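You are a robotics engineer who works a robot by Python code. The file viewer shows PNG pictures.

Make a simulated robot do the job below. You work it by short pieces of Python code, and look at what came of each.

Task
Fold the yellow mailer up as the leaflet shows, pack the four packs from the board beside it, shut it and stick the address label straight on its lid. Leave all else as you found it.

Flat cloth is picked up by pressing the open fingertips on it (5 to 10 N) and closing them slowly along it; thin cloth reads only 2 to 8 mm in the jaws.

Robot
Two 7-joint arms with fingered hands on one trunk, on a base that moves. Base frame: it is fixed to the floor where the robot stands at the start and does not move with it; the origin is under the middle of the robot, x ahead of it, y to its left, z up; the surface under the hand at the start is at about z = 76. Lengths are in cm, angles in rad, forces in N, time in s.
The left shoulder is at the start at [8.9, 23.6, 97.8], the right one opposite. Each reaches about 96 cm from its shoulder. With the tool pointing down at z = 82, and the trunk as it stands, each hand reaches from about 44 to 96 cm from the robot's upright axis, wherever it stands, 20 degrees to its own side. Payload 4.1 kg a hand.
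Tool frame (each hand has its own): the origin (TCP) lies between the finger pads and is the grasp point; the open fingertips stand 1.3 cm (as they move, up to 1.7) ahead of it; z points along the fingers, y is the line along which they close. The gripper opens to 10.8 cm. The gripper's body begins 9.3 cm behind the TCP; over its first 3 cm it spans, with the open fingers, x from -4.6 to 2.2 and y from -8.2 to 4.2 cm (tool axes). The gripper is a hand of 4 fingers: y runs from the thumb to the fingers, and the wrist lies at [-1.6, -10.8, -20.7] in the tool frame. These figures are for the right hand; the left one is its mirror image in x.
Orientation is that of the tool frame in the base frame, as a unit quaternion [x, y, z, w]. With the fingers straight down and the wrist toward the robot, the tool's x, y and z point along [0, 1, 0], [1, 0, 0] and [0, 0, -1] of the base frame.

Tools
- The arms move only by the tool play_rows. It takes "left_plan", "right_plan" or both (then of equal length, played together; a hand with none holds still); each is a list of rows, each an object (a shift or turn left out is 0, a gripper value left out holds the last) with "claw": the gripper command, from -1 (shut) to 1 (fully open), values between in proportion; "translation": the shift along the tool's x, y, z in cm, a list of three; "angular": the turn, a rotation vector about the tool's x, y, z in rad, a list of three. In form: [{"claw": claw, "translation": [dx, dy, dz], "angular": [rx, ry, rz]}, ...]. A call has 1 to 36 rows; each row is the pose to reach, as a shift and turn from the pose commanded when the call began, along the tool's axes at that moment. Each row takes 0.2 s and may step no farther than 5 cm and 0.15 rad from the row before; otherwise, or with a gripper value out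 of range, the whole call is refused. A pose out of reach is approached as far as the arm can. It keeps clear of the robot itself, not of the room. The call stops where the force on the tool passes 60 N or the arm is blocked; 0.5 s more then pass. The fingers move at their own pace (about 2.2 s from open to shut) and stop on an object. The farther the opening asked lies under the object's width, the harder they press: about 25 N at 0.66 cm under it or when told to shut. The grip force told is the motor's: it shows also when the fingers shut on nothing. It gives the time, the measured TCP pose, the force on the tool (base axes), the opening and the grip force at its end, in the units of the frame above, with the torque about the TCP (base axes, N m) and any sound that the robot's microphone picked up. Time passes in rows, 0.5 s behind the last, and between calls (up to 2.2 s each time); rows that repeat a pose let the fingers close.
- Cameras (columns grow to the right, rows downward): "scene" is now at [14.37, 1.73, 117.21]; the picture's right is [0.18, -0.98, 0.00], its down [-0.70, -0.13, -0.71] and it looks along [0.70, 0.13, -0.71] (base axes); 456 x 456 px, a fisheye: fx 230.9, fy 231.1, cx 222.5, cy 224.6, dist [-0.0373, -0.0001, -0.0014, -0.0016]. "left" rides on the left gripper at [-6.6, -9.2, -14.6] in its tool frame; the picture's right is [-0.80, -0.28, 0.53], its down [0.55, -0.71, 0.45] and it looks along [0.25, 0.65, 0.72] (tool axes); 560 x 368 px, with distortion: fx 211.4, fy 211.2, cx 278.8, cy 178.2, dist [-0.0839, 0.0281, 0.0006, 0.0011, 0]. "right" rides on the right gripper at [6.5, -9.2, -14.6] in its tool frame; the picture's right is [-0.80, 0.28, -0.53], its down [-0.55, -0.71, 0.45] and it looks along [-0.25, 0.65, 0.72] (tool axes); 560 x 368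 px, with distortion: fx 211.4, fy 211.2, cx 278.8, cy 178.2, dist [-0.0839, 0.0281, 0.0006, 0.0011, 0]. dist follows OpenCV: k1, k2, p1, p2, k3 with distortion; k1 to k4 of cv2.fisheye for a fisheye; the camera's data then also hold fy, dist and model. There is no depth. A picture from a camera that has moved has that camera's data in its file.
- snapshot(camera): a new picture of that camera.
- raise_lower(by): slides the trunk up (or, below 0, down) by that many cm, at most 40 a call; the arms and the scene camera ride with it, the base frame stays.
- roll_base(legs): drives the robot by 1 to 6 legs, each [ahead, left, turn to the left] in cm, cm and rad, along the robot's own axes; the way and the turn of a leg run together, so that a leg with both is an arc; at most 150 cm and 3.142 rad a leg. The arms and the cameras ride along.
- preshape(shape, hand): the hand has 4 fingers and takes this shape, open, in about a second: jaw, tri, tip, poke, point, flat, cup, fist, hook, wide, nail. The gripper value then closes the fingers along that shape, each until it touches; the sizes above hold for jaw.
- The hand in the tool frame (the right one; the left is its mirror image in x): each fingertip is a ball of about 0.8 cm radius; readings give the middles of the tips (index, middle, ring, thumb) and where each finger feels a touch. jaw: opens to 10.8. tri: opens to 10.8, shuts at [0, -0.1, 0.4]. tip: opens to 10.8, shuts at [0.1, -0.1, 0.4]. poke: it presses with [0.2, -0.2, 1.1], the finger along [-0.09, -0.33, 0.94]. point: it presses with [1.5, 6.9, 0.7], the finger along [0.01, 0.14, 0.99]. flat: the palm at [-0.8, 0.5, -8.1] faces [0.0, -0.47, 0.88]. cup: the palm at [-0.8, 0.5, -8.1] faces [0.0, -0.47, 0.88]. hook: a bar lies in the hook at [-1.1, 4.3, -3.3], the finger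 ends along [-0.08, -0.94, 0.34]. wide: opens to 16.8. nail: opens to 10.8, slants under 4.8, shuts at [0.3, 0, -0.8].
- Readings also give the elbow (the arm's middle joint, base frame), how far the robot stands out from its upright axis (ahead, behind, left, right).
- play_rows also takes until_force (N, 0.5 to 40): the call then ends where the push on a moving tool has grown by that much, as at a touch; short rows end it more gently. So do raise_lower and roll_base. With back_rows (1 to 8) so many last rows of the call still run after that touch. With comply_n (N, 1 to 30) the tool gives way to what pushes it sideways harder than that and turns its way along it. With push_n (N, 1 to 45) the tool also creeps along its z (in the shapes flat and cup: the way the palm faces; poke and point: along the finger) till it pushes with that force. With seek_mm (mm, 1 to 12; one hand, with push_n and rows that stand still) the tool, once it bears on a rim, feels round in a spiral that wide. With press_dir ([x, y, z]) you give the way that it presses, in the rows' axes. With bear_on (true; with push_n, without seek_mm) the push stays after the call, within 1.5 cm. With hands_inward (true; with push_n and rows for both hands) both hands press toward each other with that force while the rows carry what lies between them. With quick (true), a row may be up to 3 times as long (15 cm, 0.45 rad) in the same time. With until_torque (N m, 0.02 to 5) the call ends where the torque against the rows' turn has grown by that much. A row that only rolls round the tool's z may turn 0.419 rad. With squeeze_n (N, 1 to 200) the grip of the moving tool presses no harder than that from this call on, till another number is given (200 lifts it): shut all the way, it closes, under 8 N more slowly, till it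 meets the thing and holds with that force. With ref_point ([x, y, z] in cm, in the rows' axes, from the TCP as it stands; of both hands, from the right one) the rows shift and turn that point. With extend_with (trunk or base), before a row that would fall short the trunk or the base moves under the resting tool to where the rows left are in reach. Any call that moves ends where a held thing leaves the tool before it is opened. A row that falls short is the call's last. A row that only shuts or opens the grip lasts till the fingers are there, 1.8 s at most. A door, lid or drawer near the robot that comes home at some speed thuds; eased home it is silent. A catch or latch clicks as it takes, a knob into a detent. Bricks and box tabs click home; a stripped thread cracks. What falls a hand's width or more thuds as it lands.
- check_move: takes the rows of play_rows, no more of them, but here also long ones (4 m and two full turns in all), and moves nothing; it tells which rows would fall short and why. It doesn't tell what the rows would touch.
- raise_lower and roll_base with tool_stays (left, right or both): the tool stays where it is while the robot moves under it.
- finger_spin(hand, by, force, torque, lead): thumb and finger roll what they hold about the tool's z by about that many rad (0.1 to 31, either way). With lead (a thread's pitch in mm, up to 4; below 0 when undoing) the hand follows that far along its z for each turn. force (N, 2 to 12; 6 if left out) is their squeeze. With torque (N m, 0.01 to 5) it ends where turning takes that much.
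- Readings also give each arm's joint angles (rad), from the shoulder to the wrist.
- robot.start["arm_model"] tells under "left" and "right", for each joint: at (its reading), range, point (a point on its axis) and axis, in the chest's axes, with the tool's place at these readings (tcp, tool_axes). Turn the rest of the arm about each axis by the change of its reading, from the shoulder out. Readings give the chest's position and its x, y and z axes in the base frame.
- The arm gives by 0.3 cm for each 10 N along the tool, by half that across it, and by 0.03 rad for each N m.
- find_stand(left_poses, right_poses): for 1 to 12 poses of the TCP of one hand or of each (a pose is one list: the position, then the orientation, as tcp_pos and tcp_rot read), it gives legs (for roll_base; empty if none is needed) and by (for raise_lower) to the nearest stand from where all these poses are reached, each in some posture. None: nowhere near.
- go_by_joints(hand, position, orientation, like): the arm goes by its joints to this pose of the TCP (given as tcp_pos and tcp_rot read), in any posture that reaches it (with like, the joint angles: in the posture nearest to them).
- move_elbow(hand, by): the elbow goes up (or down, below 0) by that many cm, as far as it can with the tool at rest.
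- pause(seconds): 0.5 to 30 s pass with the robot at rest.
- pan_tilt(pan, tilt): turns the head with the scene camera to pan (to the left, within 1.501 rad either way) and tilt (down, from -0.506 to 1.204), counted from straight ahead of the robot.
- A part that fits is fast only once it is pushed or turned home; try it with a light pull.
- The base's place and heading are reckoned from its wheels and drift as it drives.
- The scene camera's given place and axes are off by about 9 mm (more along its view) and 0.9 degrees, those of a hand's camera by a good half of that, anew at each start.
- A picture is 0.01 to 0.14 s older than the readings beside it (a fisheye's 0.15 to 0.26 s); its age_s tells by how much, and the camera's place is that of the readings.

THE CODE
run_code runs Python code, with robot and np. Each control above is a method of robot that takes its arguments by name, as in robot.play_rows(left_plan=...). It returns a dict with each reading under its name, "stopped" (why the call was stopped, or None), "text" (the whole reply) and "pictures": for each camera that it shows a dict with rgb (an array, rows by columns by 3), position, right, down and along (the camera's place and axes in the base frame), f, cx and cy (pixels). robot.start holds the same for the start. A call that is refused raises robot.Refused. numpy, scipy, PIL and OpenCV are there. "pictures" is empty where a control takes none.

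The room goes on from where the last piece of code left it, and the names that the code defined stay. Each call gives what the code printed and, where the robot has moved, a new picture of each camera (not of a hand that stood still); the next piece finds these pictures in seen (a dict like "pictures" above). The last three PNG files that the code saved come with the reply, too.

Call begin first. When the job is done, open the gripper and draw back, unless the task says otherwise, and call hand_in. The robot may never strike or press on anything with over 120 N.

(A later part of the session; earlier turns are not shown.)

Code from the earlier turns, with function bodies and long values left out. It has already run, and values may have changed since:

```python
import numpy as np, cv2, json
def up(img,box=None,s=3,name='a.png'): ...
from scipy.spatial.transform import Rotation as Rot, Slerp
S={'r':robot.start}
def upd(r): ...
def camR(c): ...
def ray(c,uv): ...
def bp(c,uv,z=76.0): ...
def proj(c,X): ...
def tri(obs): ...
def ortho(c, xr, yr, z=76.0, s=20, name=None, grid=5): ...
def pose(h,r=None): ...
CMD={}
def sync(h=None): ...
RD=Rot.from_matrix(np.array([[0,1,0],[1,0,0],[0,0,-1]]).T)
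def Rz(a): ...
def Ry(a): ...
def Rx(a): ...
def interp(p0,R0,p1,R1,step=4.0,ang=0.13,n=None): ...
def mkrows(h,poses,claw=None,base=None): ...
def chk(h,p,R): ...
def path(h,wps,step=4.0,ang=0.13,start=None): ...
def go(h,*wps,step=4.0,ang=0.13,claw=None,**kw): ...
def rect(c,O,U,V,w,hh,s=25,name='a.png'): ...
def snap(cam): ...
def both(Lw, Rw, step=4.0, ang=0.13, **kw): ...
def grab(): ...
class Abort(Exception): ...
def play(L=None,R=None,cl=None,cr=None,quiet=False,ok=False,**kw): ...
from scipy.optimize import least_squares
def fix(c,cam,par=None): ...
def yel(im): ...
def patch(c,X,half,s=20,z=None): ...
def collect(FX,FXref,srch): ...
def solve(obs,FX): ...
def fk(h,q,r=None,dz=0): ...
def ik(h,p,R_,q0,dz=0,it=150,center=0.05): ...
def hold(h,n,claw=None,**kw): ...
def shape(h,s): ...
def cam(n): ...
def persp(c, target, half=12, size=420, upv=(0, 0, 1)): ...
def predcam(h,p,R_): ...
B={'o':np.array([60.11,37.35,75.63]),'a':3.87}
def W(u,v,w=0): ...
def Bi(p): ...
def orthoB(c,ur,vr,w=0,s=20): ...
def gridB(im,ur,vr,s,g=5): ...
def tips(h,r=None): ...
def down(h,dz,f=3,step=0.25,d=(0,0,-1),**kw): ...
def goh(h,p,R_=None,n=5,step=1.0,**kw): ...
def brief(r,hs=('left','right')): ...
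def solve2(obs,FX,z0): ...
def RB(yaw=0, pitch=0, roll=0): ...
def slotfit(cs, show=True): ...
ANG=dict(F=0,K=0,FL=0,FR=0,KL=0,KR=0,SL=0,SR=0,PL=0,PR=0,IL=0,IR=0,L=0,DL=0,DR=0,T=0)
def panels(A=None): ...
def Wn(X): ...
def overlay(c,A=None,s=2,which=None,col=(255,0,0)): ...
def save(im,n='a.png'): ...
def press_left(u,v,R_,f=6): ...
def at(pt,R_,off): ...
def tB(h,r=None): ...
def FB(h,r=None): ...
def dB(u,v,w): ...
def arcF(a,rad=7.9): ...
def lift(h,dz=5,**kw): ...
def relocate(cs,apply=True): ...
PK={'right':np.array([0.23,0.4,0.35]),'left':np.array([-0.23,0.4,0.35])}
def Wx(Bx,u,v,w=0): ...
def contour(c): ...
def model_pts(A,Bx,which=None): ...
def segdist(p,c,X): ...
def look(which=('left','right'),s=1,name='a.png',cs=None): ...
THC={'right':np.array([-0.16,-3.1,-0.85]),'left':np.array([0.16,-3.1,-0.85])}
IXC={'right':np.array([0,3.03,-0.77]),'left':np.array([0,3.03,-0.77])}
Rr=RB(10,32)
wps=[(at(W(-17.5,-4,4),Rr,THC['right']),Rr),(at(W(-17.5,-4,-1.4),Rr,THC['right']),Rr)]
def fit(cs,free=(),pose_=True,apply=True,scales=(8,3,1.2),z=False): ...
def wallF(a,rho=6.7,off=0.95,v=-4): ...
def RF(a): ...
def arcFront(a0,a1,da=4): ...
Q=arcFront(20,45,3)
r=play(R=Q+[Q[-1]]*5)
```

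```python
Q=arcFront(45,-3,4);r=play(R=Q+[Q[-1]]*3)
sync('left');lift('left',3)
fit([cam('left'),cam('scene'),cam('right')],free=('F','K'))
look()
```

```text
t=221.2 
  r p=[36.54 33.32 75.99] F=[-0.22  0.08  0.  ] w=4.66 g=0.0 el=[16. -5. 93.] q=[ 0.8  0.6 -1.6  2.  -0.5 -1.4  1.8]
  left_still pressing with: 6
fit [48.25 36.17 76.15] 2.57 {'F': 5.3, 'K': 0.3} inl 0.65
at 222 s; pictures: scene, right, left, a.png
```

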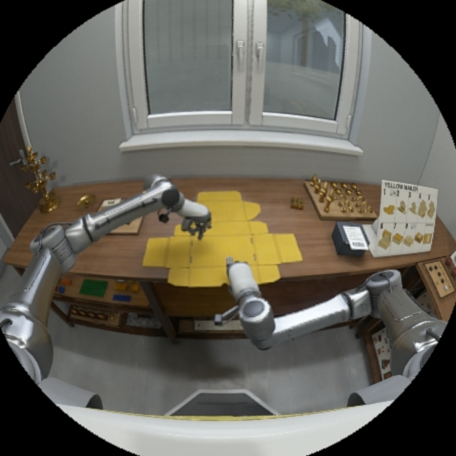

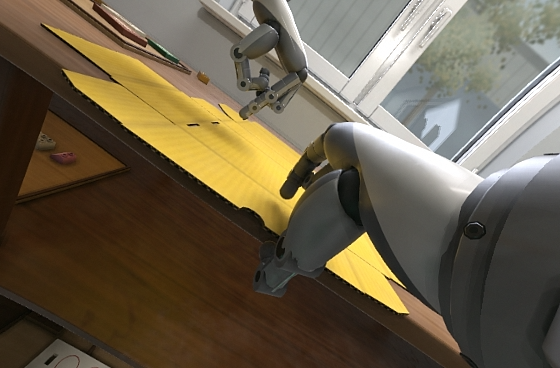

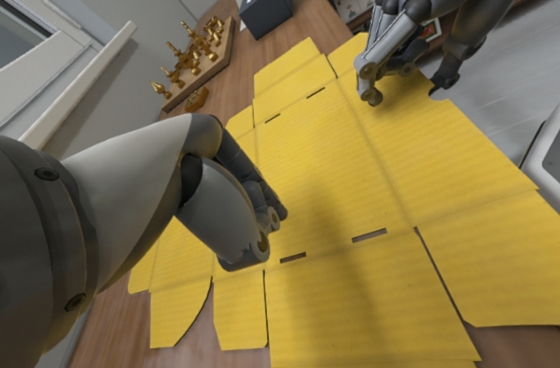

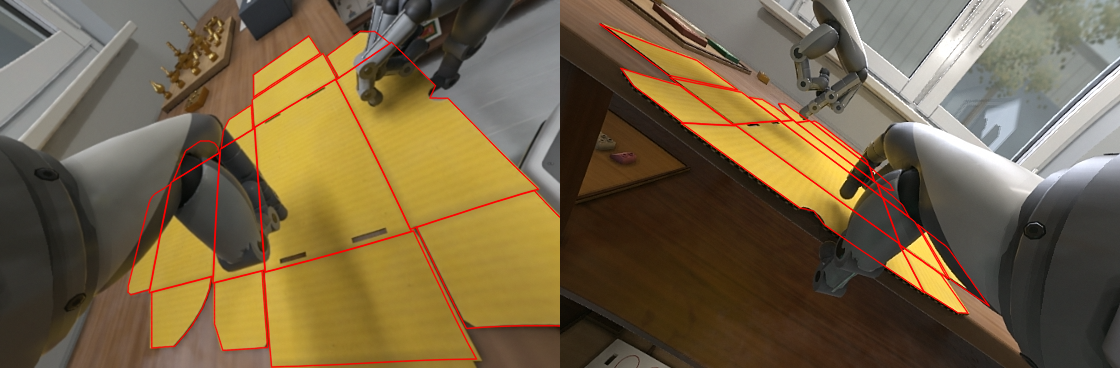

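```python
def press(h,u,v,R_,f=6,w=0,hi=2.0):
    go(h,(at(W(u,v,w+0.8+hi/2),R_,PK[h]),R_),step=2.5,quiet=True)
    down(h,hi,3,0.2,quiet=True)
    r=hold(h,8,push_n=f,bear_on=True,press_dir=[float(x) for x in R_.inv().apply([0,0,-1])],quiet=True)
    print('press',h,Bi(tips(h)[0]),FB(h));return r
press('left',-3.5,6.5,RB(-80),14)
go('right',(at(wallF(0),RF(0),THC['right']),RF(0)),step=0.6,quiet=True)
a0=0
for a1 in(20,40,60,80):
    Q=arcFront(a0,a1,3);r=play(R=Q+[Q[-1]]*5,quiet=True);print(a1,FB('right'),tB('right'),FB('left'),Bi(tips('left')[0]));a0=a1
fit([cam('left'),cam('scene')],free=('F',),apply=False)
```

```text
press left [-3.8   7.05  1.09] [ 1.44 -1.79 11.81]
20 [ 0.7   0.35 -4.09] T[-0.2  -2.65 -1.38] [-0.31 -2.18 14.42] [-3.74  7.89  1.12]
40 [-1.67 -0.14 -4.16] T[-0.28 -2.52 -1.21] [ 1.35 -2.12 14.2 ] [-3.71  7.89  1.17]
60 [-2.24  0.09 -4.33] T[-0.25 -2.42 -1.06] [ 2.18 -2.17 13.27] [-3.69  7.92  1.15]
80 [-2.78 -0.52 -2.33] T[-0.13 -2.26 -0.95] [ 4.35 -1.18 12.91] [-3.69  7.89  1.15]
fit [48.93 36.7  76.15] 5.43 {'F': 72.4} inl 0.54
at 239 s; pictures: scene, right, left
```

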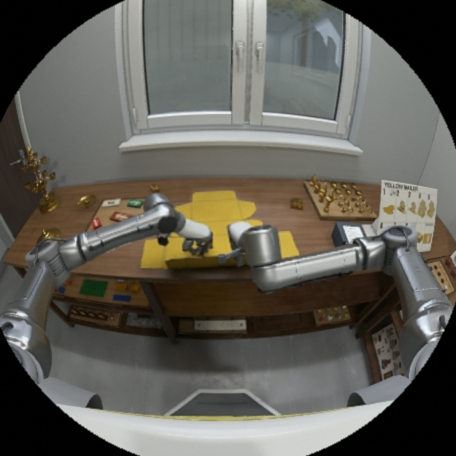

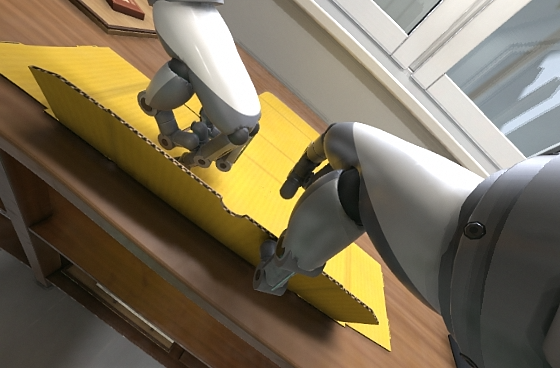

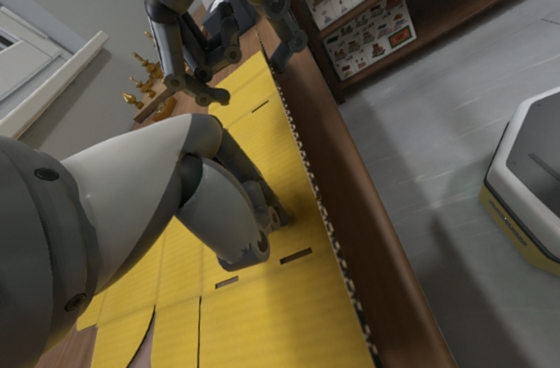

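```python
fit([cam('left'),cam('scene'),cam('right')],free=('F',),apply=False)
ANG['F']=70;fit([cam('left'),cam('scene'),cam('right')],free=('F',))
p,R_=CMD['right']
go('right',(p+dB(-2.2,0,0.3),),step=0.4,quiet=True)
go('right',(p+dB(-3,0,4),),(p+dB(-5,-4,8),RB(20,5)),step=1.5)
ANG['F']=50;fit([cam('left'),cam('scene'),cam('right')],free=('F',));look()
```

```text
fit [48.6  36.86 76.15] 4.9 {'F': 86.8} inl 0.48
fit [48.61 36.84 76.15] 4.91 {'F': 75.6} inl 0.52
t=242.5 
  r p=[37.44 28.2  90.43] F=[ 0.6 -0.3 -0.5] w=4.70 g=0.2 el=[ 20. -11. 112.] q=[ 1.2  1.  -1.4  2.3  0.6 -1.2  1.4]
  left_still pressing with: 14
fit [48.28 36.79 76.15] 5.01 {'F': 46.9} inl 0.57
at 242 s; pictures: scene, right, a.png
```

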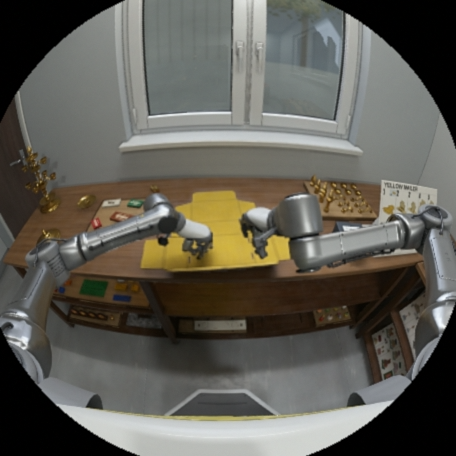

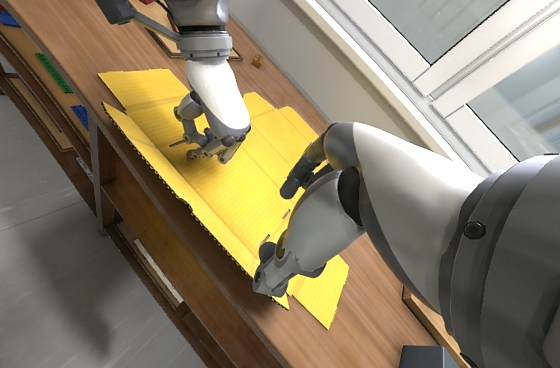

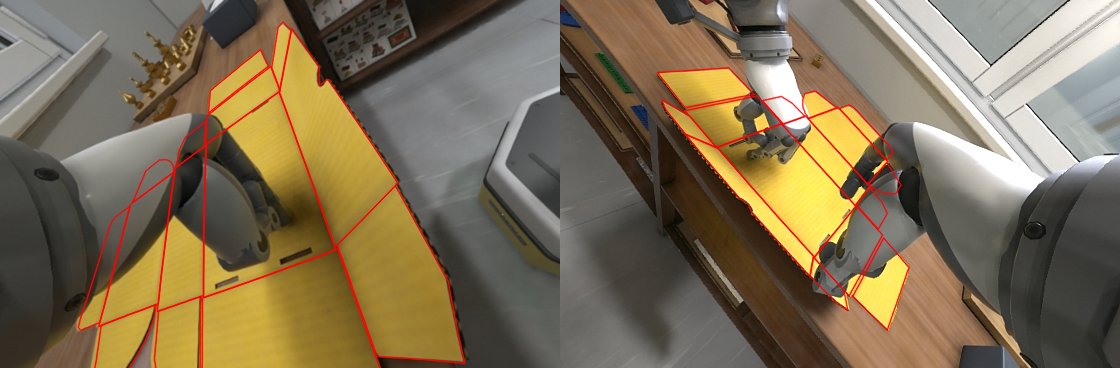

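```python
pc=np.array([45.45,59.05,96.87]);tg=np.array([61,32,88.]);d_=(tg-pc)/np.linalg.norm(tg-pc);rt=np.cross(d_,[0,0,1]);rt/=np.linalg.norm(rt);dn=np.cross(d_,rt)
ph=np.array([62.06,31.96,82.06]);Rh=Rz(10)*RD
def side(px,x):
    X=tg+(px[0]/419*24-12)*rt+(px[1]/419*24-12)*dn
    o=Rh.inv().apply(pc-ph);v=Rh.inv().apply(X-pc);return o+v*(x-o[0])/v[0]
for nm,l in dict(jaw=[(130,172),(120,247),(133,290),(152,312),(238,150),(245,185),(265,240),(255,290),(233,318)],
 wide=[(137,175),(70,210),(57,245),(57,260),(283,240),(312,285),(350,298)],
 nail=[(132,172),(105,245),(122,277),(146,290),(262,238),(283,295),(245,300)],
 poke=[(135,175),(165,250),(172,298),(180,313),(140,250),(268,238),(225,278),(190,250)],
 point=[(128,172),(103,245),(93,285),(86,302),(215,240),(168,265),(135,262)],
 flat=[(135,175),(68,215),(45,250),(38,258),(170,218),(125,250),(105,262)],
 back=[(148,140),(240,83),(290,128)]).items():
    print(nm,[tuple(side(p,1.0)[1:].round(1).tolist()) for p in l])
```

```text
jaw [(3.6, -8.0), (4.4, -3.3), (3.7, -0.6), (2.4, 0.7), (-2.9, -9.6), (-3.4, -7.7), (-4.5, -4.8), (-4.0, -1.7), (-2.8, 0.2)]
wide [(3.1, -7.8), (7.8, -5.3), (8.9, -2.8), (9.0, -1.8), (-5.5, -4.9), (-7.2, -2.5), (-9.3, -2.1)]
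nail [(3.4, -8.0), (5.5, -3.3), (4.4, -1.3), (2.8, -0.7), (-4.4, -4.9), (-5.7, -1.7), (-3.5, -1.0)]
poke [(3.2, -7.8), (1.5, -3.4), (1.1, -0.4), (0.6, 0.5), (3.1, -3.2), (-4.7, -4.9), (-2.3, -2.2), (-0.1, -3.6)]
point [(3.7, -7.9), (5.6, -3.2), (6.5, -0.5), (7.1, 0.8), (-1.6, -4.4), (1.3, -2.5), (3.5, -2.4)]
flat [(3.2, -7.8), (8.0, -4.9), (9.9, -2.4), (10.5, -1.8), (1.1, -5.4), (4.1, -3.1), (5.5, -2.1)]
back [(2.4, -9.9), (-3.0, -13.1), (-5.7, -10.9)]
at 242 s; pictures: none, as the robot has not moved
```

```python
def caps(pts,rs,ds=0.7):
    out=[]
    for i in range(len(pts)-1):
        a,b=np.array(pts[i],float),np.array(pts[i+1],float);n=max(2,int(np.linalg.norm(b-a)/(ds*max(1,min(rs[i],rs[i+1]))))+2)
        for t in np.linspace(0,1,n): out.append(np.r_[a+(b-a)*t,rs[i]+(rs[i+1]-rs[i])*t])
    return out
def finger(mcp,tip,k=0.65):
    mcp=np.array(mcp,float);tip=np.array(tip,float);D=np.hypot(*(tip-mcp)[1:])
    best=None
    for t2 in np.linspace(0,2.0,60):
        a=np.cumsum([0,t2,k*t2]);P=np.cumsum(np.c_[-np.sin(a),np.cos(a)]*np.array([[4.9],[2.8],[1.7]]),0)
        e=abs(np.hypot(*P[-1])-D)
        if best is None or e<best[0]: best=(e,P)
    P=best[1];z=(P[:,0]+1j*P[:,1]);z=z*complex(*(tip-mcp)[1:])/z[-1]
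    xs=mcp[0]+(tip[0]-mcp[0])*np.array([.5,.8,1])
    return [mcp]+[np.array([x,mcp[1]+q.real,mcp[2]+q.imag]) for x,q in zip(xs,z)]
CUR=[[-0.95,-0.4,-5.0],[-2.7,-0.7,-5.9]]
_HM={}
def handmodel(sh,w=None):
    key=(sh,None if w is None else round(w,1))
    if key in _HM: return _HM[key]
    k=0.65
    if sh in('jaw','tip','wide'):
        w=10.8 if w is None else w;y=w/2+0.8;zz=0.4-max(0,y-6.2)*0.75
        F=[[0.9,y,zz],[-1,y,zz],[-2.8,y,zz-0.4]] if sh!='tip' else [[0.1,y,zz]]+CUR
        T=[(0.6,np.interp(y,[.8,2.8,6.1,9.2],[-3.3,-4.4,-5,-5.5]),-4.8),(0,np.interp(y,[.8,2.8,6.1,9.2],[-2.3,-3.9,-5.8,-7.2]),np.interp(y,[.8,6.1,9.2],[-1.5,-1.8,-2.5])),(-0.3,-y,np.interp(y,[6.1,9.2],[0.25,-2]))]
    elif sh=='nail':
        w=4.6 if w is None else w;y=w/2+0.8;F=[[0,y,-0.77]]+CUR;k=1.0
        T=[(0.6,-3.2-0.4*y,-4.9),(0,-y-2.2,-1.7),(-0.15,-y,-0.85)]
    elif sh=='poke': F=[[0.23,0.5,0.45]]+CUR;T=[(0.8,-4.6,-4.9),(0.8,-2.3,-2.3),(0.64,0,-4.0)]
    elif sh=='point': F=[[1.55,7.0,0.1],[-1.07,-0.8,-5.9],[-2.74,-1.2,-6.1]];T=[(1,-1.6,-4.5),(1.1,1.3,-2.7),(1.2,3.6,-2.9)]
    elif sh=='flat': F=[[1.3,10.6,-2.6],[-1.2,11.1,-2.1],[-3.4,10.3,-2.5]];T=[(1.2,1.1,-5.5),(1.3,3.8,-3.6),(1.37,5.3,-2.8)]
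    Sx=[];tag=[]
    for i,(m,t) in enumerate(zip([(1.2,3.4,-7.9),(-1.1,3.6,-7.7),(-3.3,3.2,-8.1)],F)):
        J=finger(m,t,k if i==0 else .65);c=caps(J,[1.25,1.0,0.88,0.8]);Sx+=c
        tag+=['tip' if np.linalg.norm(q[:3]-J[-1])<1.0 else 'fing' for q in c]
    c=caps([(0.5,-2.9,-9.6),(0.6,(-2.9*.6+T[0][1]*.4),-7.7)]+T,[1.7,1.9,1.3,1.0,0.8]);Sx+=c;tag+=['ttip' if np.linalg.norm(q[:3]-T[-1])<1.0 else 'thumb' for q in c]
    for x in(0.7,-1.1,-3):
        c=caps([(x,2.4,-8.5),(x*.8-.3,-2.5,-11.3)],[1.4,1.9])+caps([(x*.8-.3,-2.5,-11.3),(x*.3-1.1,-6,-14.3)],[1.9,2.3]);Sx+=c;tag+=['palm']*len(c)
    c=caps([(-1.6,-6.8,-15.4),(-1.6,-8.5,-17.6),(-1.6,-10.8,-20.7),(-1.6,-12.2,-22.5)],[2.9,3.3,4.3,4.3]);Sx+=c;tag+=['wrist']*len(c)
    c=caps([(1,-8.5,-17),(4,-9.8,-17),(7,-10.1,-15.6)],[1,1,1])+caps([(5.8,-9.6,-15.9),(8.0,-10.3,-14.9)],[1.7,1.7]);Sx+=c;tag+=['cam']*len(c)
    _HM[key]=(np.array(Sx),np.array(tag));return _HM[key]
def spheres(h,p,R_,sh,w=None):
    Sx,tag=handmodel(sh,w);X=Sx[:,:3]*([-1,1,1] if h=='left' else [1,1,1])
    return np.array(p)+R_.apply(X),Sx[:,3],tag
def armspheres(h,q):
    _,_,pts,ax=fk(h,q)
    c=caps([pts[1],pts[3]],[6,5])+caps([pts[3],pts[4],pts[5]],[5,4,3.8])+caps([pts[5]-ax[5]*3,pts[5]+ax[5]*3],[4.2,4.2]);c=np.array(c)
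    return c[:,:3],c[:,3]
def now(h):
    r=S['r'];p,R_=pose(h);sh=r[h+'_shape'];return p,R_,sh,(r[h+'_width'] if sh in('jaw','nail','tip','wide') else None)
def drawS(im,c,X,rs,s,col=(0,255,0)):
    d=X-c['position'];D=np.linalg.norm(d,axis=1);uv=(proj(c,X)+.5)*s-.5;m=np.zeros(im.shape[:2],np.uint8)
    for q,r_,dd,dv in zip(uv,rs,D,d):
        if dv@c['along']>0.3*dd: cv2.circle(m,tuple(np.round(q).astype(int).tolist()),int(r_/dd*c['f']*s),1,-1)
    cs,_=cv2.findContours(m,cv2.RETR_LIST,cv2.CHAIN_APPROX_NONE);cv2.drawContours(im,cs,-1,col,1);return im
c=cam('scene');im=cv2.resize(c['rgb'],None,fx=3,fy=3,interpolation=cv2.INTER_CUBIC)
for h in('left','right'):
    X,rs,_=spheres(h,*now(h));drawS(im,c,X,rs,3);X,rs=armspheres(h,S['r'][h+'_joint angles']);drawS(im,c,X,rs,3,(0,200,255))
save(im[450:950,100:1368])
c=cam('right');im=cv2.resize(c['rgb'],None,fx=2,fy=2,interpolation=cv2.INTER_CUBIC);X,rs,_=spheres('left',*now('left'));drawS(im,c,X,rs,2);save(im[:400,100:700],'b.png')
```

```text
at 242 s; pictures: a.png, b.png
```

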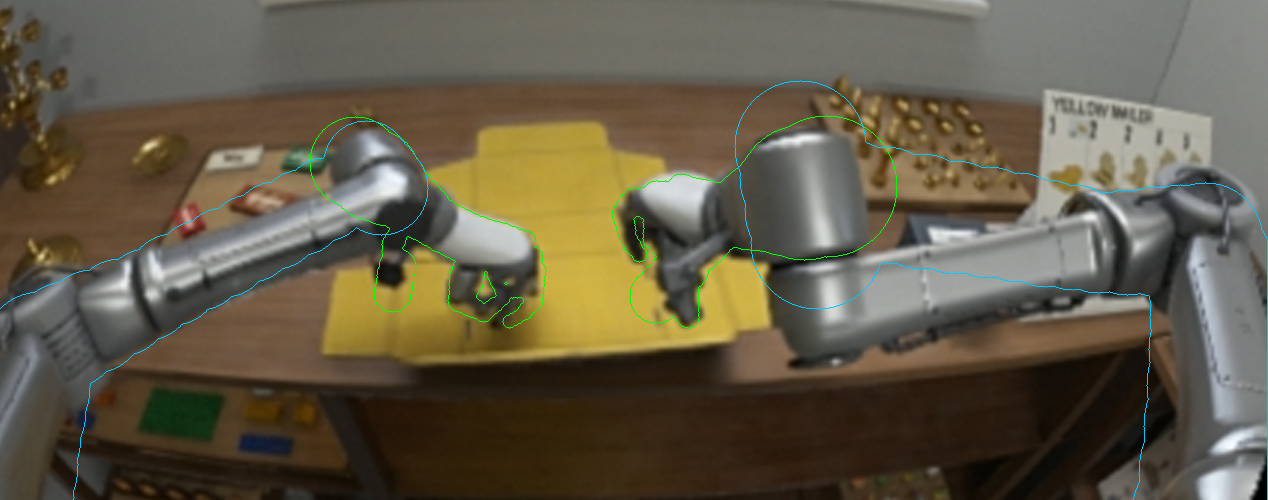

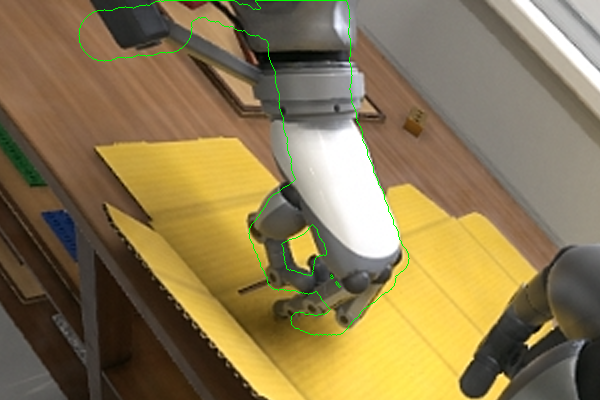

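```python
def polydist(X,Pn):
    o=Pn[0];n=np.zeros(3)
    for i in range(len(Pn)): n+=np.cross(Pn[i]-o,Pn[(i+1)%len(Pn)]-o)
    n/=np.linalg.norm(n);e1=Pn[1]-o;e1=e1/np.linalg.norm(e1);e2=np.cross(n,e1)
    P2=np.c_[(Pn-o)@e1,(Pn-o)@e2];Y=np.c_[(X-o)@e1,(X-o)@e2];hgt=(X-o)@n
    a=P2;e=np.roll(P2,-1,0)-a
    t=np.clip(((Y[:,None]-a)*e).sum(2)/(e*e).sum(1),0,1);de=np.sqrt((((a+t[...,None]*e)-Y[:,None])**2).sum(2)).min(1)
    b=a+e;cond=((a[:,1]>Y[:,1:2])!=(b[:,1]>Y[:,1:2]))&(Y[:,0:1]<a[:,0]+(Y[:,1:2]-a[:,1])*e[:,0]/np.where(e[:,1]==0,1e-9,e[:,1]))
    ins=cond.sum(1)%2==1
    return np.hypot(hgt,np.where(ins,0,de))
OBST={'board':((56,69,75),(82,96,80.5)),'block':((72,-2,75),(80,7,79.5)),'printer':((43,-21,75),(62,-5,85)),'tray':((65,-42,75),(95,-4,88)),'leaflet':((43,-68,75),(62,-22,104)),'wall':((92.5,-100,75),(120,150,200)),'table':((37,-70,70),(97,140,75.95)),'small':((82,65,75),(91,73,79))}
def boxdist(X,lo,hi): return np.linalg.norm(np.maximum(np.maximum(np.array(lo)-X,X-np.array(hi)),0),axis=1)
def clear(h,p,R_,sh,w=None,A=None,PN=None,skip=(),thr=1.0,other=None,q=None):
    X,rs,tag=spheres(h,p,R_,sh,w);rs=np.where(tag=='wrist',np.minimum(rs,3.5),rs);out={}
    if q is not None:
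        Xa,ra=armspheres(h,q);X=np.vstack([X,Xa]);rs=np.r_[rs,ra];tag=np.r_[tag,['arm']*len(ra)]
    m=~np.isin(tag,skip);Xb=Rz(B['a']).inv().apply(X-B['o'])
    for k,Pn in (PN or panels(A)).items():
        d=(polydist(Xb,Pn)-rs)[m];i=d.argmin()
        if d[i]<thr: out[k]='%.1f %s'%(d[i],tag[m][i])
    for k,(lo,hi) in OBST.items():
        d=(boxdist(X,lo,hi)-rs)[m];i=d.argmin()
        if d[i]<(thr if k=='table' else 3): out[k]='%.1f %s'%(d[i],tag[m][i])
    if other is not None:
        h2='left' if h=='right' else 'right';X2,r2,t2=spheres(h2,*other)
        D=np.linalg.norm(X[:,None]-X2[None],axis=2)-rs[:,None]-r2[None];i,j=np.unravel_index(D.argmin(),D.shape)
        if D[i,j]<3: out['other']='%.1f %s-%s'%(D[i,j],tag[i],t2[j])
    return out
def Aw(**kw): return {**ANG,**kw}
def tiltK(X,t): 
    return Rot.from_rotvec([0,np.radians(t),0]).apply(np.array(X)-[7.15,0,0])+[7.15,0,0]
def PNtilt(t,F):
    PN=panels(Aw(F=F))
    return {k:(tiltK(v,t) if k in('base','F','FL','FR','SL','SR','IL','IR') else v) for k,v in PN.items()}
def thumbK(t,F,v=-3,rho=6.6):
    a=np.radians(F);X=tiltK([-7.15-rho*np.cos(a)-.95*np.sin(a),v,rho*np.sin(a)-.95*np.cos(a)],t)
    R_=RB(15,np.interp(t+F,[45,110],[15,5]));return at(Wn(X),R_,THC['right']),R_
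Rl=RB(-80);pl=at(W(18,1,0.8),Rl,PK['left'])
for t,F in[(0,47),(10,58),(30,58),(45,58),(55,58)]:
    p,R_=thumbK(t,F);PN=PNtilt(t,F)
    print(t,p,clear('right',p,R_,'nail',4.6,PN=PN,skip=('ttip',),other=(pl,Rl,'poke')),clear('left',pl,Rl,'poke',PN=PN,skip=('tip',),thr=2))
import copy
def reach(h,p,R_,dx=0,dz=0,q0=None):
    q,e,pts=ik(h,np.array(p)-[dx,0,0],R_,q0 if q0 is not None else S['r'][h+'_joint angles'],dz);return q.round(1),round(e,1),(pts[3]+[dx,0,0]).round()
for dx in(0,5,8):
    print(dx,reach('left',pl,Rl,dx),reach('right',*thumbK(0,47),dx))
```

```text
0 [39.21 33.98 80.29] {'F': '0.8 thumb'} {'L': '0.5 fing', 'table': '0.7 fing'}
10 [41.26 34.16 84.18] {} {'L': '0.5 fing', 'table': '0.7 fing'}
30 [45.1  34.49 89.47] {} {'L': '0.5 fing', 'table': '0.7 fing'}
45 [49.08 34.83 92.39] {} {'L': '0.5 fing', 'table': '0.7 fing'}
55 [52.11 35.1  93.73] {} {'L': '0.5 fing', 'table': '0.7 fing'}
0 (array([ 1.3,  0.2, -0.8,  0.5,  1.6, -1.1, -1. ]), np.float64(5.6), array([ 27.,  57., 105.])) (array([ 0.7,  0.6, -1.2,  2.1,  0.1, -1.3,  1.2]), np.float64(0.0), array([15., -5., 92.]))
5 (array([ 1.3,  0.2, -0.8,  0.5,  1.5, -1.1, -1. ]), np.float64(0.0), array([ 32.,  57., 105.])) (array([ 0.6,  0.6, -1.2,  2.2, -0. , -1.4,  1.2]), np.float64(0.0), array([17., -5., 89.]))
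8 (array([ 1.1,  0.4, -0.9,  0.9,  1.5, -1.1, -0.8]), np.float64(0.0), array([ 34.,  64., 102.])) (array([ 0.5,  0.5, -1.2,  2.3, -0.1, -1.5,  1.1]), np.float64(0.0), array([17., -4., 86.]))
at 242 s; pictures: none, as the robot has not moved
```

```python
sync('left');p,R_=CMD['left'];go('left',(p+dB(2,0,6),),quiet=True)
p,R_=CMD['right'];go('right',(p+[2,-2,0],),quiet=True)
r=upd(robot.move_elbow(hand='right',by=-12));sync()
r=upd(robot.roll_base(legs=[[8,0,0]],tool_stays='both'));sync();print(r['robot x, y, heading']);brief(r)
fit([cam('left'),cam('scene'),cam('right')],free=('F',))
go('left',(at(W(18,1,6),RB(-80),PK['left']),RB(-80)),quiet=True)
press('left',18,0.5,RB(-80),10)
p,R_=thumbK(0,ANG['F'])
go('right',(p+dB(-3,0,7),R_),(p+dB(-2.5,0,-0.5),R_),step=2)
```

```text
!! left off by 1.00 cm 0.003 rad
[-11.24, 36.11, 0.001]
t=248.6 
  l p=[46.99 43.74 82.23] F=[-0.1  0.2 -0.4] w=0.00 g=0.2 el=[ 26.  83. 102.] q=[ 0.9  0.9 -1.   2.   1.3 -1.  -0.1]
  r p=[39.93 26.39 90.4 ] F=[0.  0.3 0.1] w=4.70 g=0.2 el=[ 23. -12.  99.] q=[ 0.8  0.9 -1.   2.5  0.5 -1.5  1.1]
fit [48.32 36.77 76.15] 5.05 {'F': 47.8} inl 0.66
press left [17.98  0.65  1.04] [ 1.15 -0.7   9.12]
t=258.1 
  r p=[36.88 33.84 79.84] F=[ 0.3 -0.1 -0.7] w=4.70 g=0.1 el=[15. -3. 84.] q=[ 0.4  0.5 -1.2  2.3 -0.2 -1.5  1.1]
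  left_still pressing with: 10
at 258 s; pictures: scene, right, left
```

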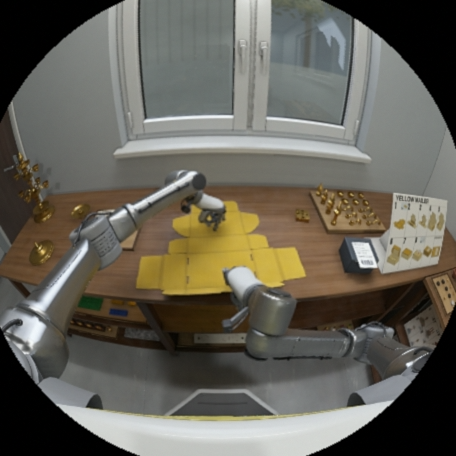

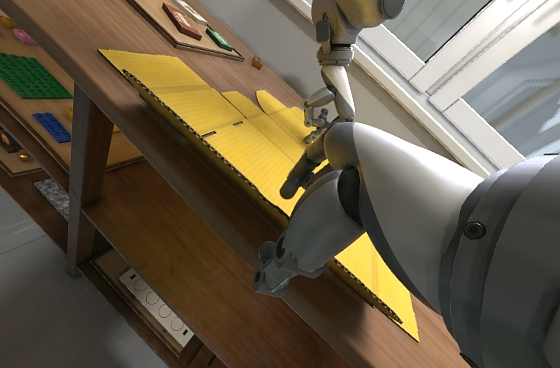

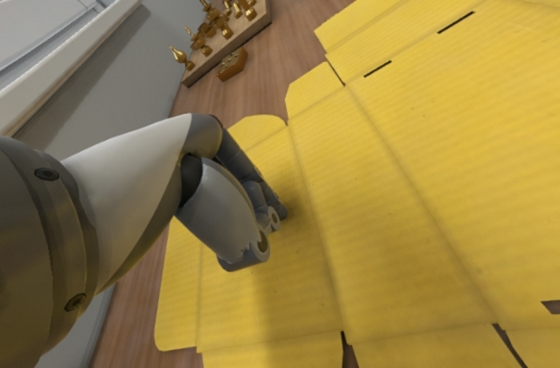

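```python
go('right',thumbK(0,48),step=0.6,quiet=True)
def seg(h,Q,n=5,tag='',**kw):
    r=play(**{'L' if h=='left' else 'R':Q+[Q[-1]]*n},quiet=True,**kw);o='left' if h=='right' else 'right'
    p,R_=pose(h);tt=' '.join('%s%s'%(nm,Bi(p+R_.apply(t)).round(1)) for nm,t in zip('IMRT',r.get(h+'_touch',[None]*4)) if t is not None)
    ex=[(k,r[k]) for k in r if ('sound' in k or 'heard' in k or 'micro' in k)]
    print(tag,'F',FB(h).round(1),tt,'| other F',FB(o).round(1),ex or '',(r['stopped'] or '')[:70]);return r
Fof=lambda t:np.interp(t,[0,12],[48,58])
t0=0
for t1 in(6,12,18,25):
    seg('right',[thumbK(t,Fof(t)) for t in np.linspace(t0,t1,5)[1:]],tag=t1);t0=t1
```

```text
6 F [-1.   0.1 -0.4] T[-10.8  -2.9   7.3] | other F [-0.2  2.  10.1]  
12 F [-0.9  0.1 -0.4] T[-9.4 -2.9  9.4] | other F [-1.5  1.6  9.8]  
18 F [-1.7 -0.3 -0. ] T[-8.4 -3.  11. ] | other F [-1.1  1.8  9.7]  
25 F [-1.9  0.8 -0.2] T[-7.  -3.  12.8] | other F [-0.4  1.5 10.2]
at 268 s; pictures: scene, right
```

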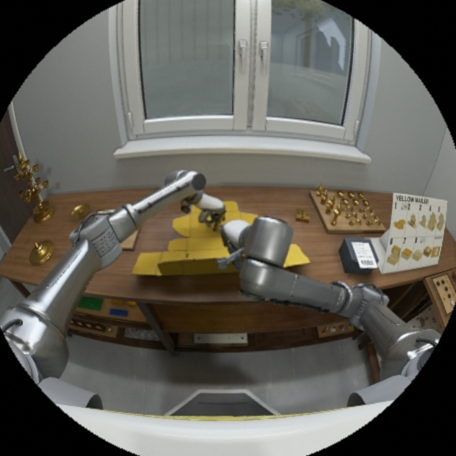

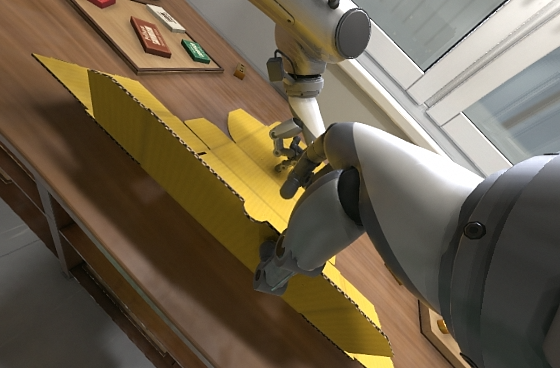

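```python
_pan0=panels
ANG['tilt']=25.0
def panels(A=None):
    A=A or ANG;PN=_pan0(A);t=A.get('tilt',0)
    if t: PN={k:(tiltK(v,t) if k in('base','F','FL','FR','SL','SR','IL','IR') else v) for k,v in PN.items()}
    return PN
ANG['F']=58
fit([cam('left'),cam('scene'),cam('right')],free=('F','tilt'),apply=False)
for t1 in(35,45,55):
    seg('right',[thumbK(t,Fof(t)) for t in np.linspace(t0,t1,6)[1:]],tag=t1);t0=t1
ANG['tilt']=55
fit([cam('left'),cam('scene'),cam('right')],free=('F','tilt'),apply=False);look(('left','right','scene'))
```

```text
fit [48.37 36.81 76.15] 4.99 {'F': 57.3, 'tilt': 25.2} inl 0.37
35 F [-2.1 -0.7  0. ] T[-4.6 -3.2 14.7] | other F [-0.3  3.6 10.4]  
45 F [-2.5 -0.2  1.1] T[-2.  -3.4 16.2] | other F [ 0.7  3.4 10.3]  
55 F [-2.5  1.   1.4] T[ 1.5 -3.3 17.8] | other F [ 0.4  3.1 10.4]  
fit [48.41 36.94 76.15] 4.83 {'F': 79.2, 'tilt': 53.4} inl 0.29
at 274 s; pictures: scene, right, a.png
```

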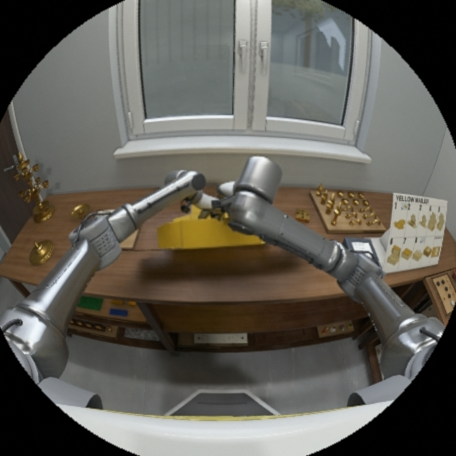

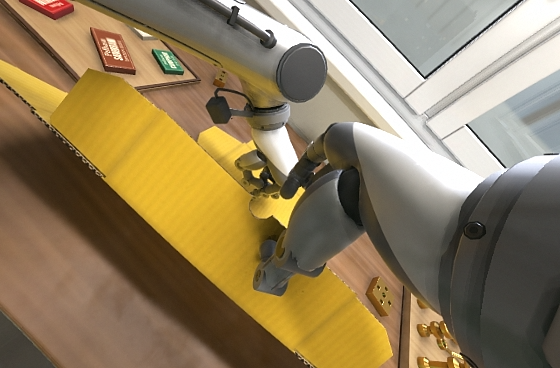

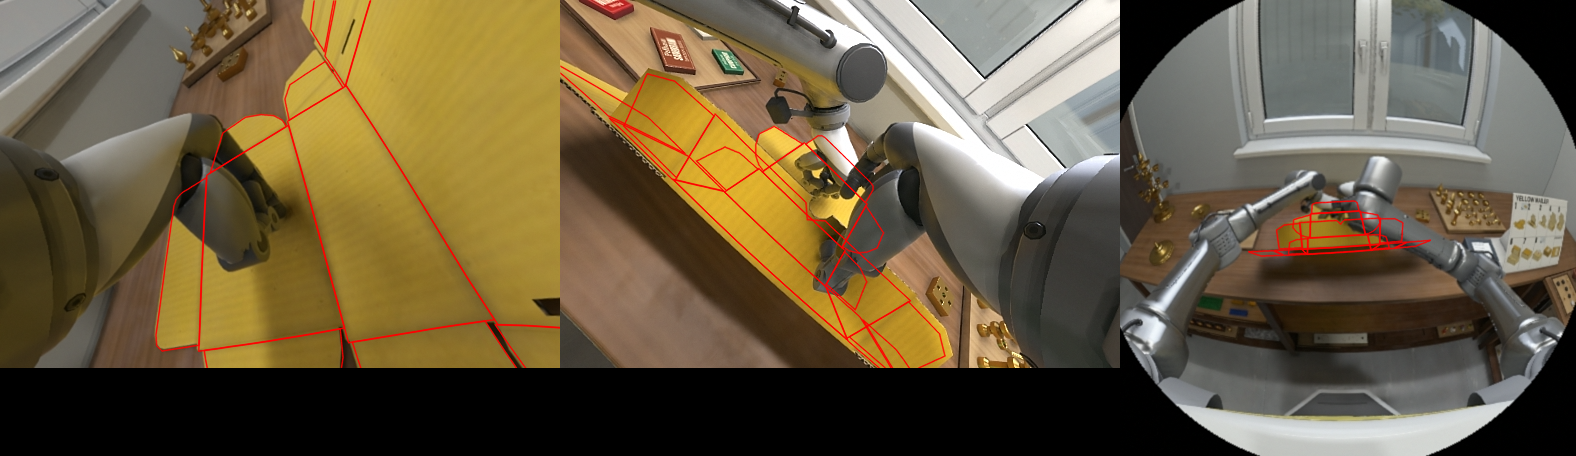

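```python
for t1 in(40,30,20,8):
    seg('right',[thumbK(t,58) for t in np.linspace(t0,t1,6)[1:]],tag=t1,n=3);t0=t1
p,R_=CMD['right'];go('right',(p+dB(-4,-3,2),),(p+dB(-2,-14,6),RB(25,5)),quiet=True)
ANG['tilt']=25;ANG['F']=52
fit([cam('left'),cam('scene'),cam('right')],free=('F','tilt'));look(('left','right','scene'))
```

```text
40 F [-1.8 -0.5  0.6] T[-3.3 -3.3 15.4] | other F [ 0.1  3.  10.1]  
30 F [-0.8  0.2 -0.4] T[-5.6 -2.9 13.7] | other F [ 0.7  3.6 10.4]  
20 F [-0.4  0.6 -0.3] T[-7.7 -3.  11.8] | other F [ 0.3  3.  10.6]  
8 F [ 0.2 -0.2  0.1]  | other F [ 0.3  3.  10.7]  
fit [48.46 36.59 76.15] 5.34 {'F': 85.5, 'tilt': 8.7} inl 0.52
at 283 s; pictures: scene, right, a.png
```

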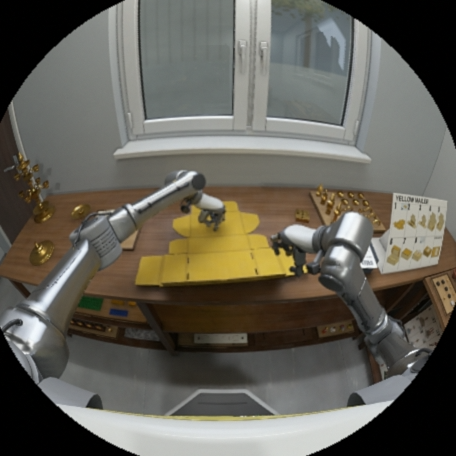

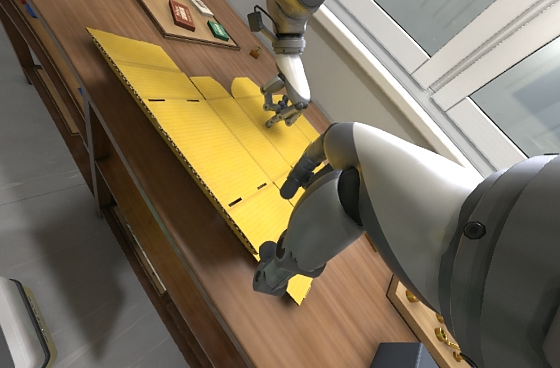

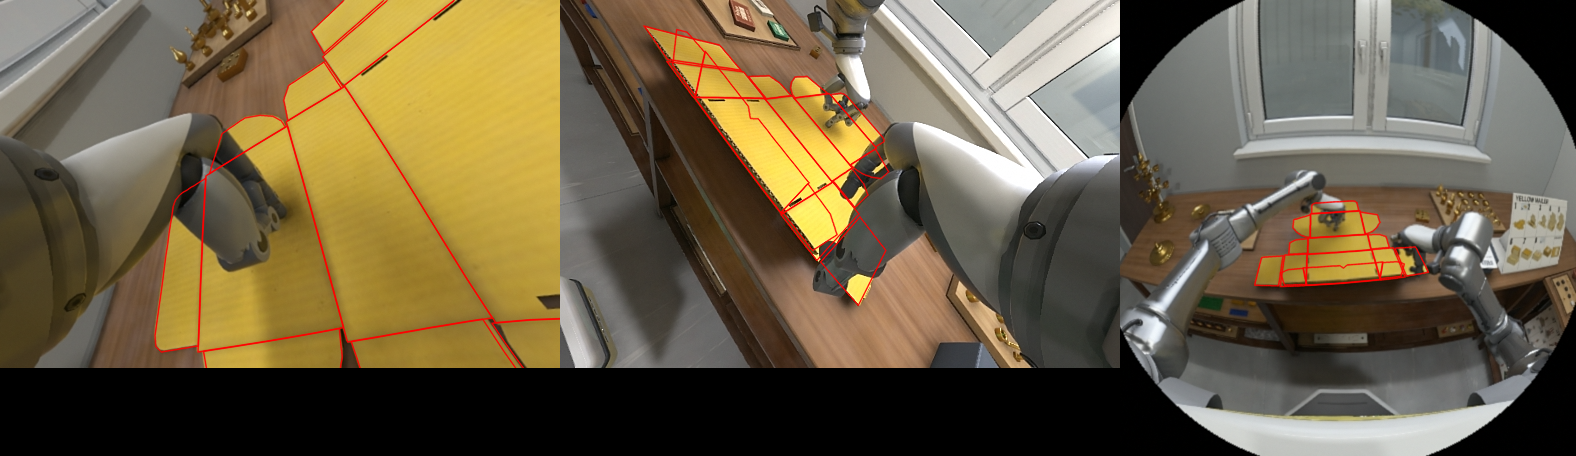

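```python
sync('left');p,R_=CMD['left']
go('left',(p+[0,0,4],),step=0.4,quiet=True)
go('left',(p+dB(-6,6,12),RB(-60)),(W(0,18,13),RB(-35)),quiet=True)
go('right',(W(0,-24,12),RB(25)),quiet=True)
ANG.update(tilt=0,F=48,K=10)
fit([cam('left'),cam('scene'),cam('right')],free=('F','K','L','tilt'));look(('left','right','scene'))
```

```text
fit [48.48 36.69 76.15] 5.7 {'F': 54.7, 'K': -1.3, 'L': 20.4, 'tilt': 8.2} inl 0.65
at 289 s; pictures: scene, right, left, a.png
```

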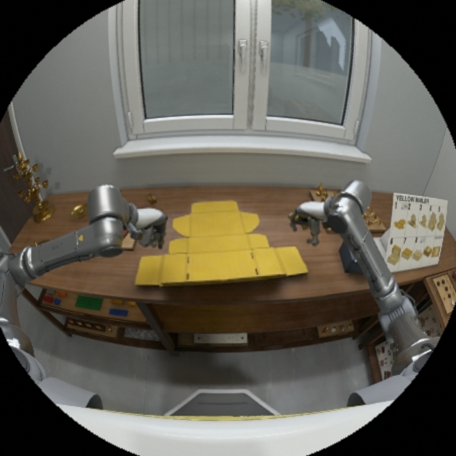

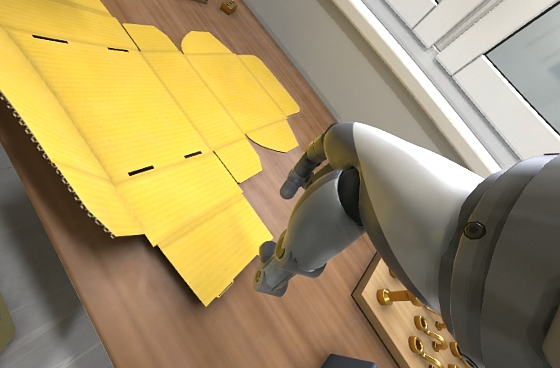

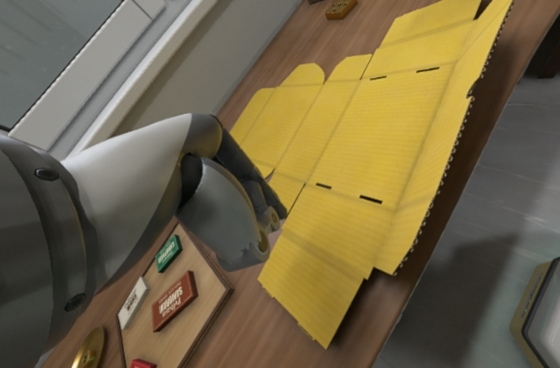

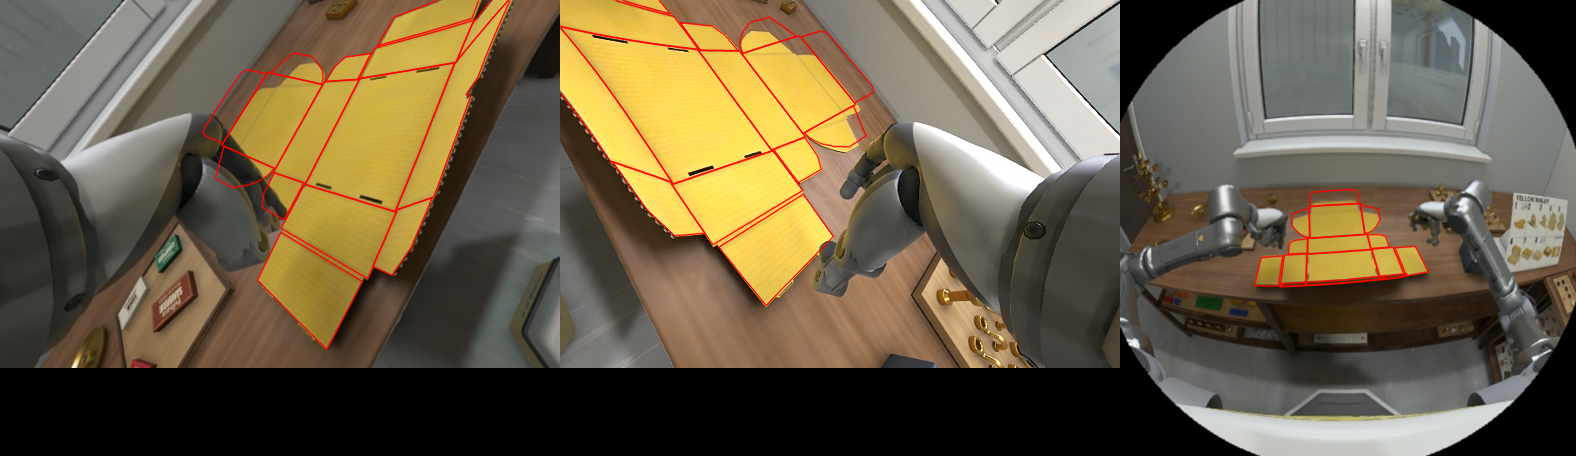

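```python
ANG.update(tilt=8,F=55,K=0,L=0)
fit([cam('left'),cam('scene'),cam('right')],free=('F','tilt'))
shape('left','flat');hold('left',8,quiet=True);print(S['r']['left_fingertips'])
def lidpt(K,L,T,back=1.3,off=-0.95,v=-2):
    a=np.radians(np.cumsum([K,L,T]));l=[7.75,13.9,7.1-back]
    u=7.15+(np.cos(a)*l).sum()-off*np.sin(a[2]);w=(np.sin(a)*l).sum()+off*np.cos(a[2]);return W(u,v,w)
def chain(K): 
    return K,np.interp(K,[10,35],[0,12]),np.interp(K,[10,35],[0,4])
def hookK(K,back=None):
    K,L,T=chain(K);R_=RB(np.interp(K,[10,60,120],[10,10,25]),np.interp(K,[10,35,70,120],[-20,-5,-5,-30]))
    b=np.interp(K,[10,40,70],[1.0,1.5,1.9]) if back is None else back
    return at(lidpt(K,L,T,b),R_,IXC['right']),R_
FT={'left':np.array([1.2,11.1,-2.1]),'right':np.array([-1.2,11.1,-2.1])}
Rl=RB(-90,5);pl=at(W(-1.5,8.8,0.8),Rl,FT['left'])
q=S['r']['right_joint angles']
for K in(8,20,40,60,80,100,110,120):
    K_,L_,T_=chain(K);A=Aw(tilt=0,K=K_,L=L_,T=T_);p,R_=hookK(K)
    q,e,el=reach('right',p,R_,11,q0=q)
    print(K,p,q,e,el,clear('right',p,R_,'nail',4.6,A=A,skip=('tip',),other=(pl,Rl,'flat')),clear('left',pl,Rl,'flat',A=A,skip=('tip','ttip')))
print(reach('left',pl,Rl,11))
```

```text
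fit [48.37 36.64 76.15] 5.69 {'F': 53.6, 'tilt': 9.5} inl 0.81
[[-1.16, 10.09, -2.29], [1.11, 11.54, -2.06], [3.52, 10.6, -2.58], [-1.36, 5.48, -2.99]]
8 [80.16 37.26 79.38] [ 1.5  0.  -1.5  0.4  1.6 -1.1  0.4] 0.2 [ 45.  24. 109.] {'T': '-0.1 fing'} {'base': '0.7 fing', 'SL': '0.5 thumb', 'table': '0.7 thumb'}
20 [78.18 37.06 86.4 ] [ 1.4  0.4 -1.3  1.1  1.2 -1.2  0.8] 0.0 [ 48.  11. 112.] {'T': '-0.4 fing'} {'base': '0.7 fing', 'SL': '0.5 thumb', 'table': '0.7 thumb'}
40 [71.03 36.35 95.69] [ 1.5  0.7 -1.4  1.7  1.1 -1.2  1.2] 0.0 [ 46.   2. 117.] {'T': '-0.7 fing'} {'base': '0.7 fing', 'SL': '0.5 thumb', 'table': '0.7 thumb'}
60 [ 63.04  35.56 100.52] [ 1.6  0.8 -1.4  2.   1.2 -1.3  1.4] 0.0 [ 45.  -1. 124.] {'T': '-0.7 fing'} {'base': '0.7 fing', 'SL': '0.5 thumb', 'table': '0.7 thumb'}
80 [ 54.02  34.38 102.71] [ 1.7  0.9 -1.4  2.2  1.3 -1.3  1.4] 0.0 [ 42.  -3. 128.] {'T': '-0.1 fing'} {'base': '0.7 fing', 'SL': '0.5 thumb', 'table': '0.7 thumb'}
100 [ 44.94  33.22 102.07] [ 1.8  0.9 -1.4  2.4  1.5 -1.3  1.4] 0.0 [ 41.  -4. 130.] {'T': '1.0 fing'} {'base': '0.7 fing', 'SL': '0.5 thumb', 'table': '0.7 thumb'}
110 [ 40.73  32.69 100.57] [ 1.8  0.9 -1.4  2.5  1.6 -1.3  1.5] 0.0 [ 42.  -3. 131.] {'T': '0.8 fing'} {'base': '0.7 fing', 'SL': '0.5 thumb', 'table': '0.7 thumb'}
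120 [36.92 32.21 98.34] [ 1.8  0.9 -1.5  2.5  1.6 -1.2  1.5] 0.8 [ 42.  -2. 130.] {'T': '0.5 fing'} {'base': '0.7 fing', 'SL': '0.5 thumb', 'table': '0.7 thumb'}
(array([ 0.5,  1.2, -0.9,  2.3,  1.4, -0.8, -0.5]), np.float64(0.0), array([ 22.,  93., 102.]))
at 292 s; pictures: scene
```

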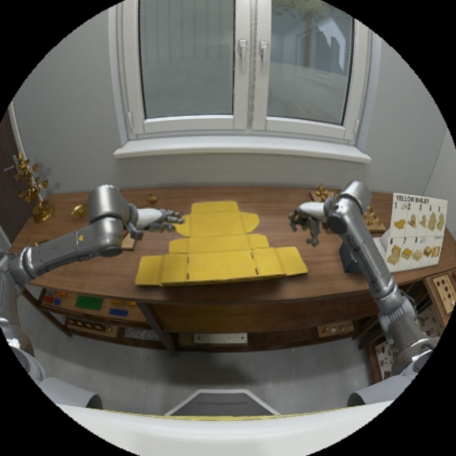

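```python
both([(at(W(-1.5,12,8),RB(-85,5),FT['left']),RB(-85,5))],[(W(14,-16,16),RB(20,-5))],quiet=True)
r=upd(robot.roll_base(legs=[[12.5,0,0]],tool_stays='both'));sync();print(r['robot x, y, heading']);brief(r)
fit([cam('left'),cam('scene'),cam('right')],free=('F','tilt'))
FT={'left':np.array([1.1,11.5,-2.1]),'right':np.array([-1.1,11.5,-2.1])}
def pressflat(h,u,v,R_,f=12,w0=3.2):
    go(h,(at(W(u,v,w0+1),R_,FT[h]),R_),step=2.5,quiet=True)
    down(h,w0+1.5,3.5,0.25,quiet=True)
    r=hold(h,10,push_n=f,bear_on=True,press_dir=[float(x) for x in R_.inv().apply([0,0,-1])],quiet=True)
    brief(r,[h]);print(Bi(tips(h)));return r
pressflat('left',-1.5,8.6,RB(-90,4))
ANG.update(tilt=0,K=8)
fit([cam('left'),cam('scene'),cam('right')],free=('F','K'));look(('left','right','scene'))
```

```text
[1.88, 36.31, 0.004]
t=297.5 
  l p=[42.39 58.47 80.74] F=[-0.7  0.5 -0.2] w=0.00 g=0.0 el=[ 20.  96. 110.] q=[ 0.5  1.4 -0.9  2.5  1.4 -0.7 -0.4]
  r p=[63.8  21.61 92.53] F=[-0.4 -1.   0.8] w=4.67 g=0.1 el=[37. -2. 92.] q=[ 0.7  0.5 -0.4  2.1  0.7 -1.8  0.5]
fit [48.64 36.55 76.15] 5.29 {'F': 54.7, 'tilt': 7.6} inl 0.74
t=305.5 
  l p=[44.2  56.05 73.47] F=[0.28 2.01 9.51] w=10.39 g=0.2 el=[ 23.  94. 103.] q=[ 0.5  1.2 -1.   2.3  1.4 -0.7 -0.5]
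    touch(B) M[-1.5  8.6  0.2] T[-4.5 14.3  0. ]
  left_still pressing with: 12
[[-3.89  9.78  1.1 ]
 [-1.49  8.63  0.57]
 [ 0.89  9.55  0.97]
 [-4.14 14.74  1.06]]
fit [48.49 36.43 76.15] 5.54 {'F': 53.2, 'K': 9.3} inl 0.62
at 305 s; pictures: scene, right, left, a.png
```

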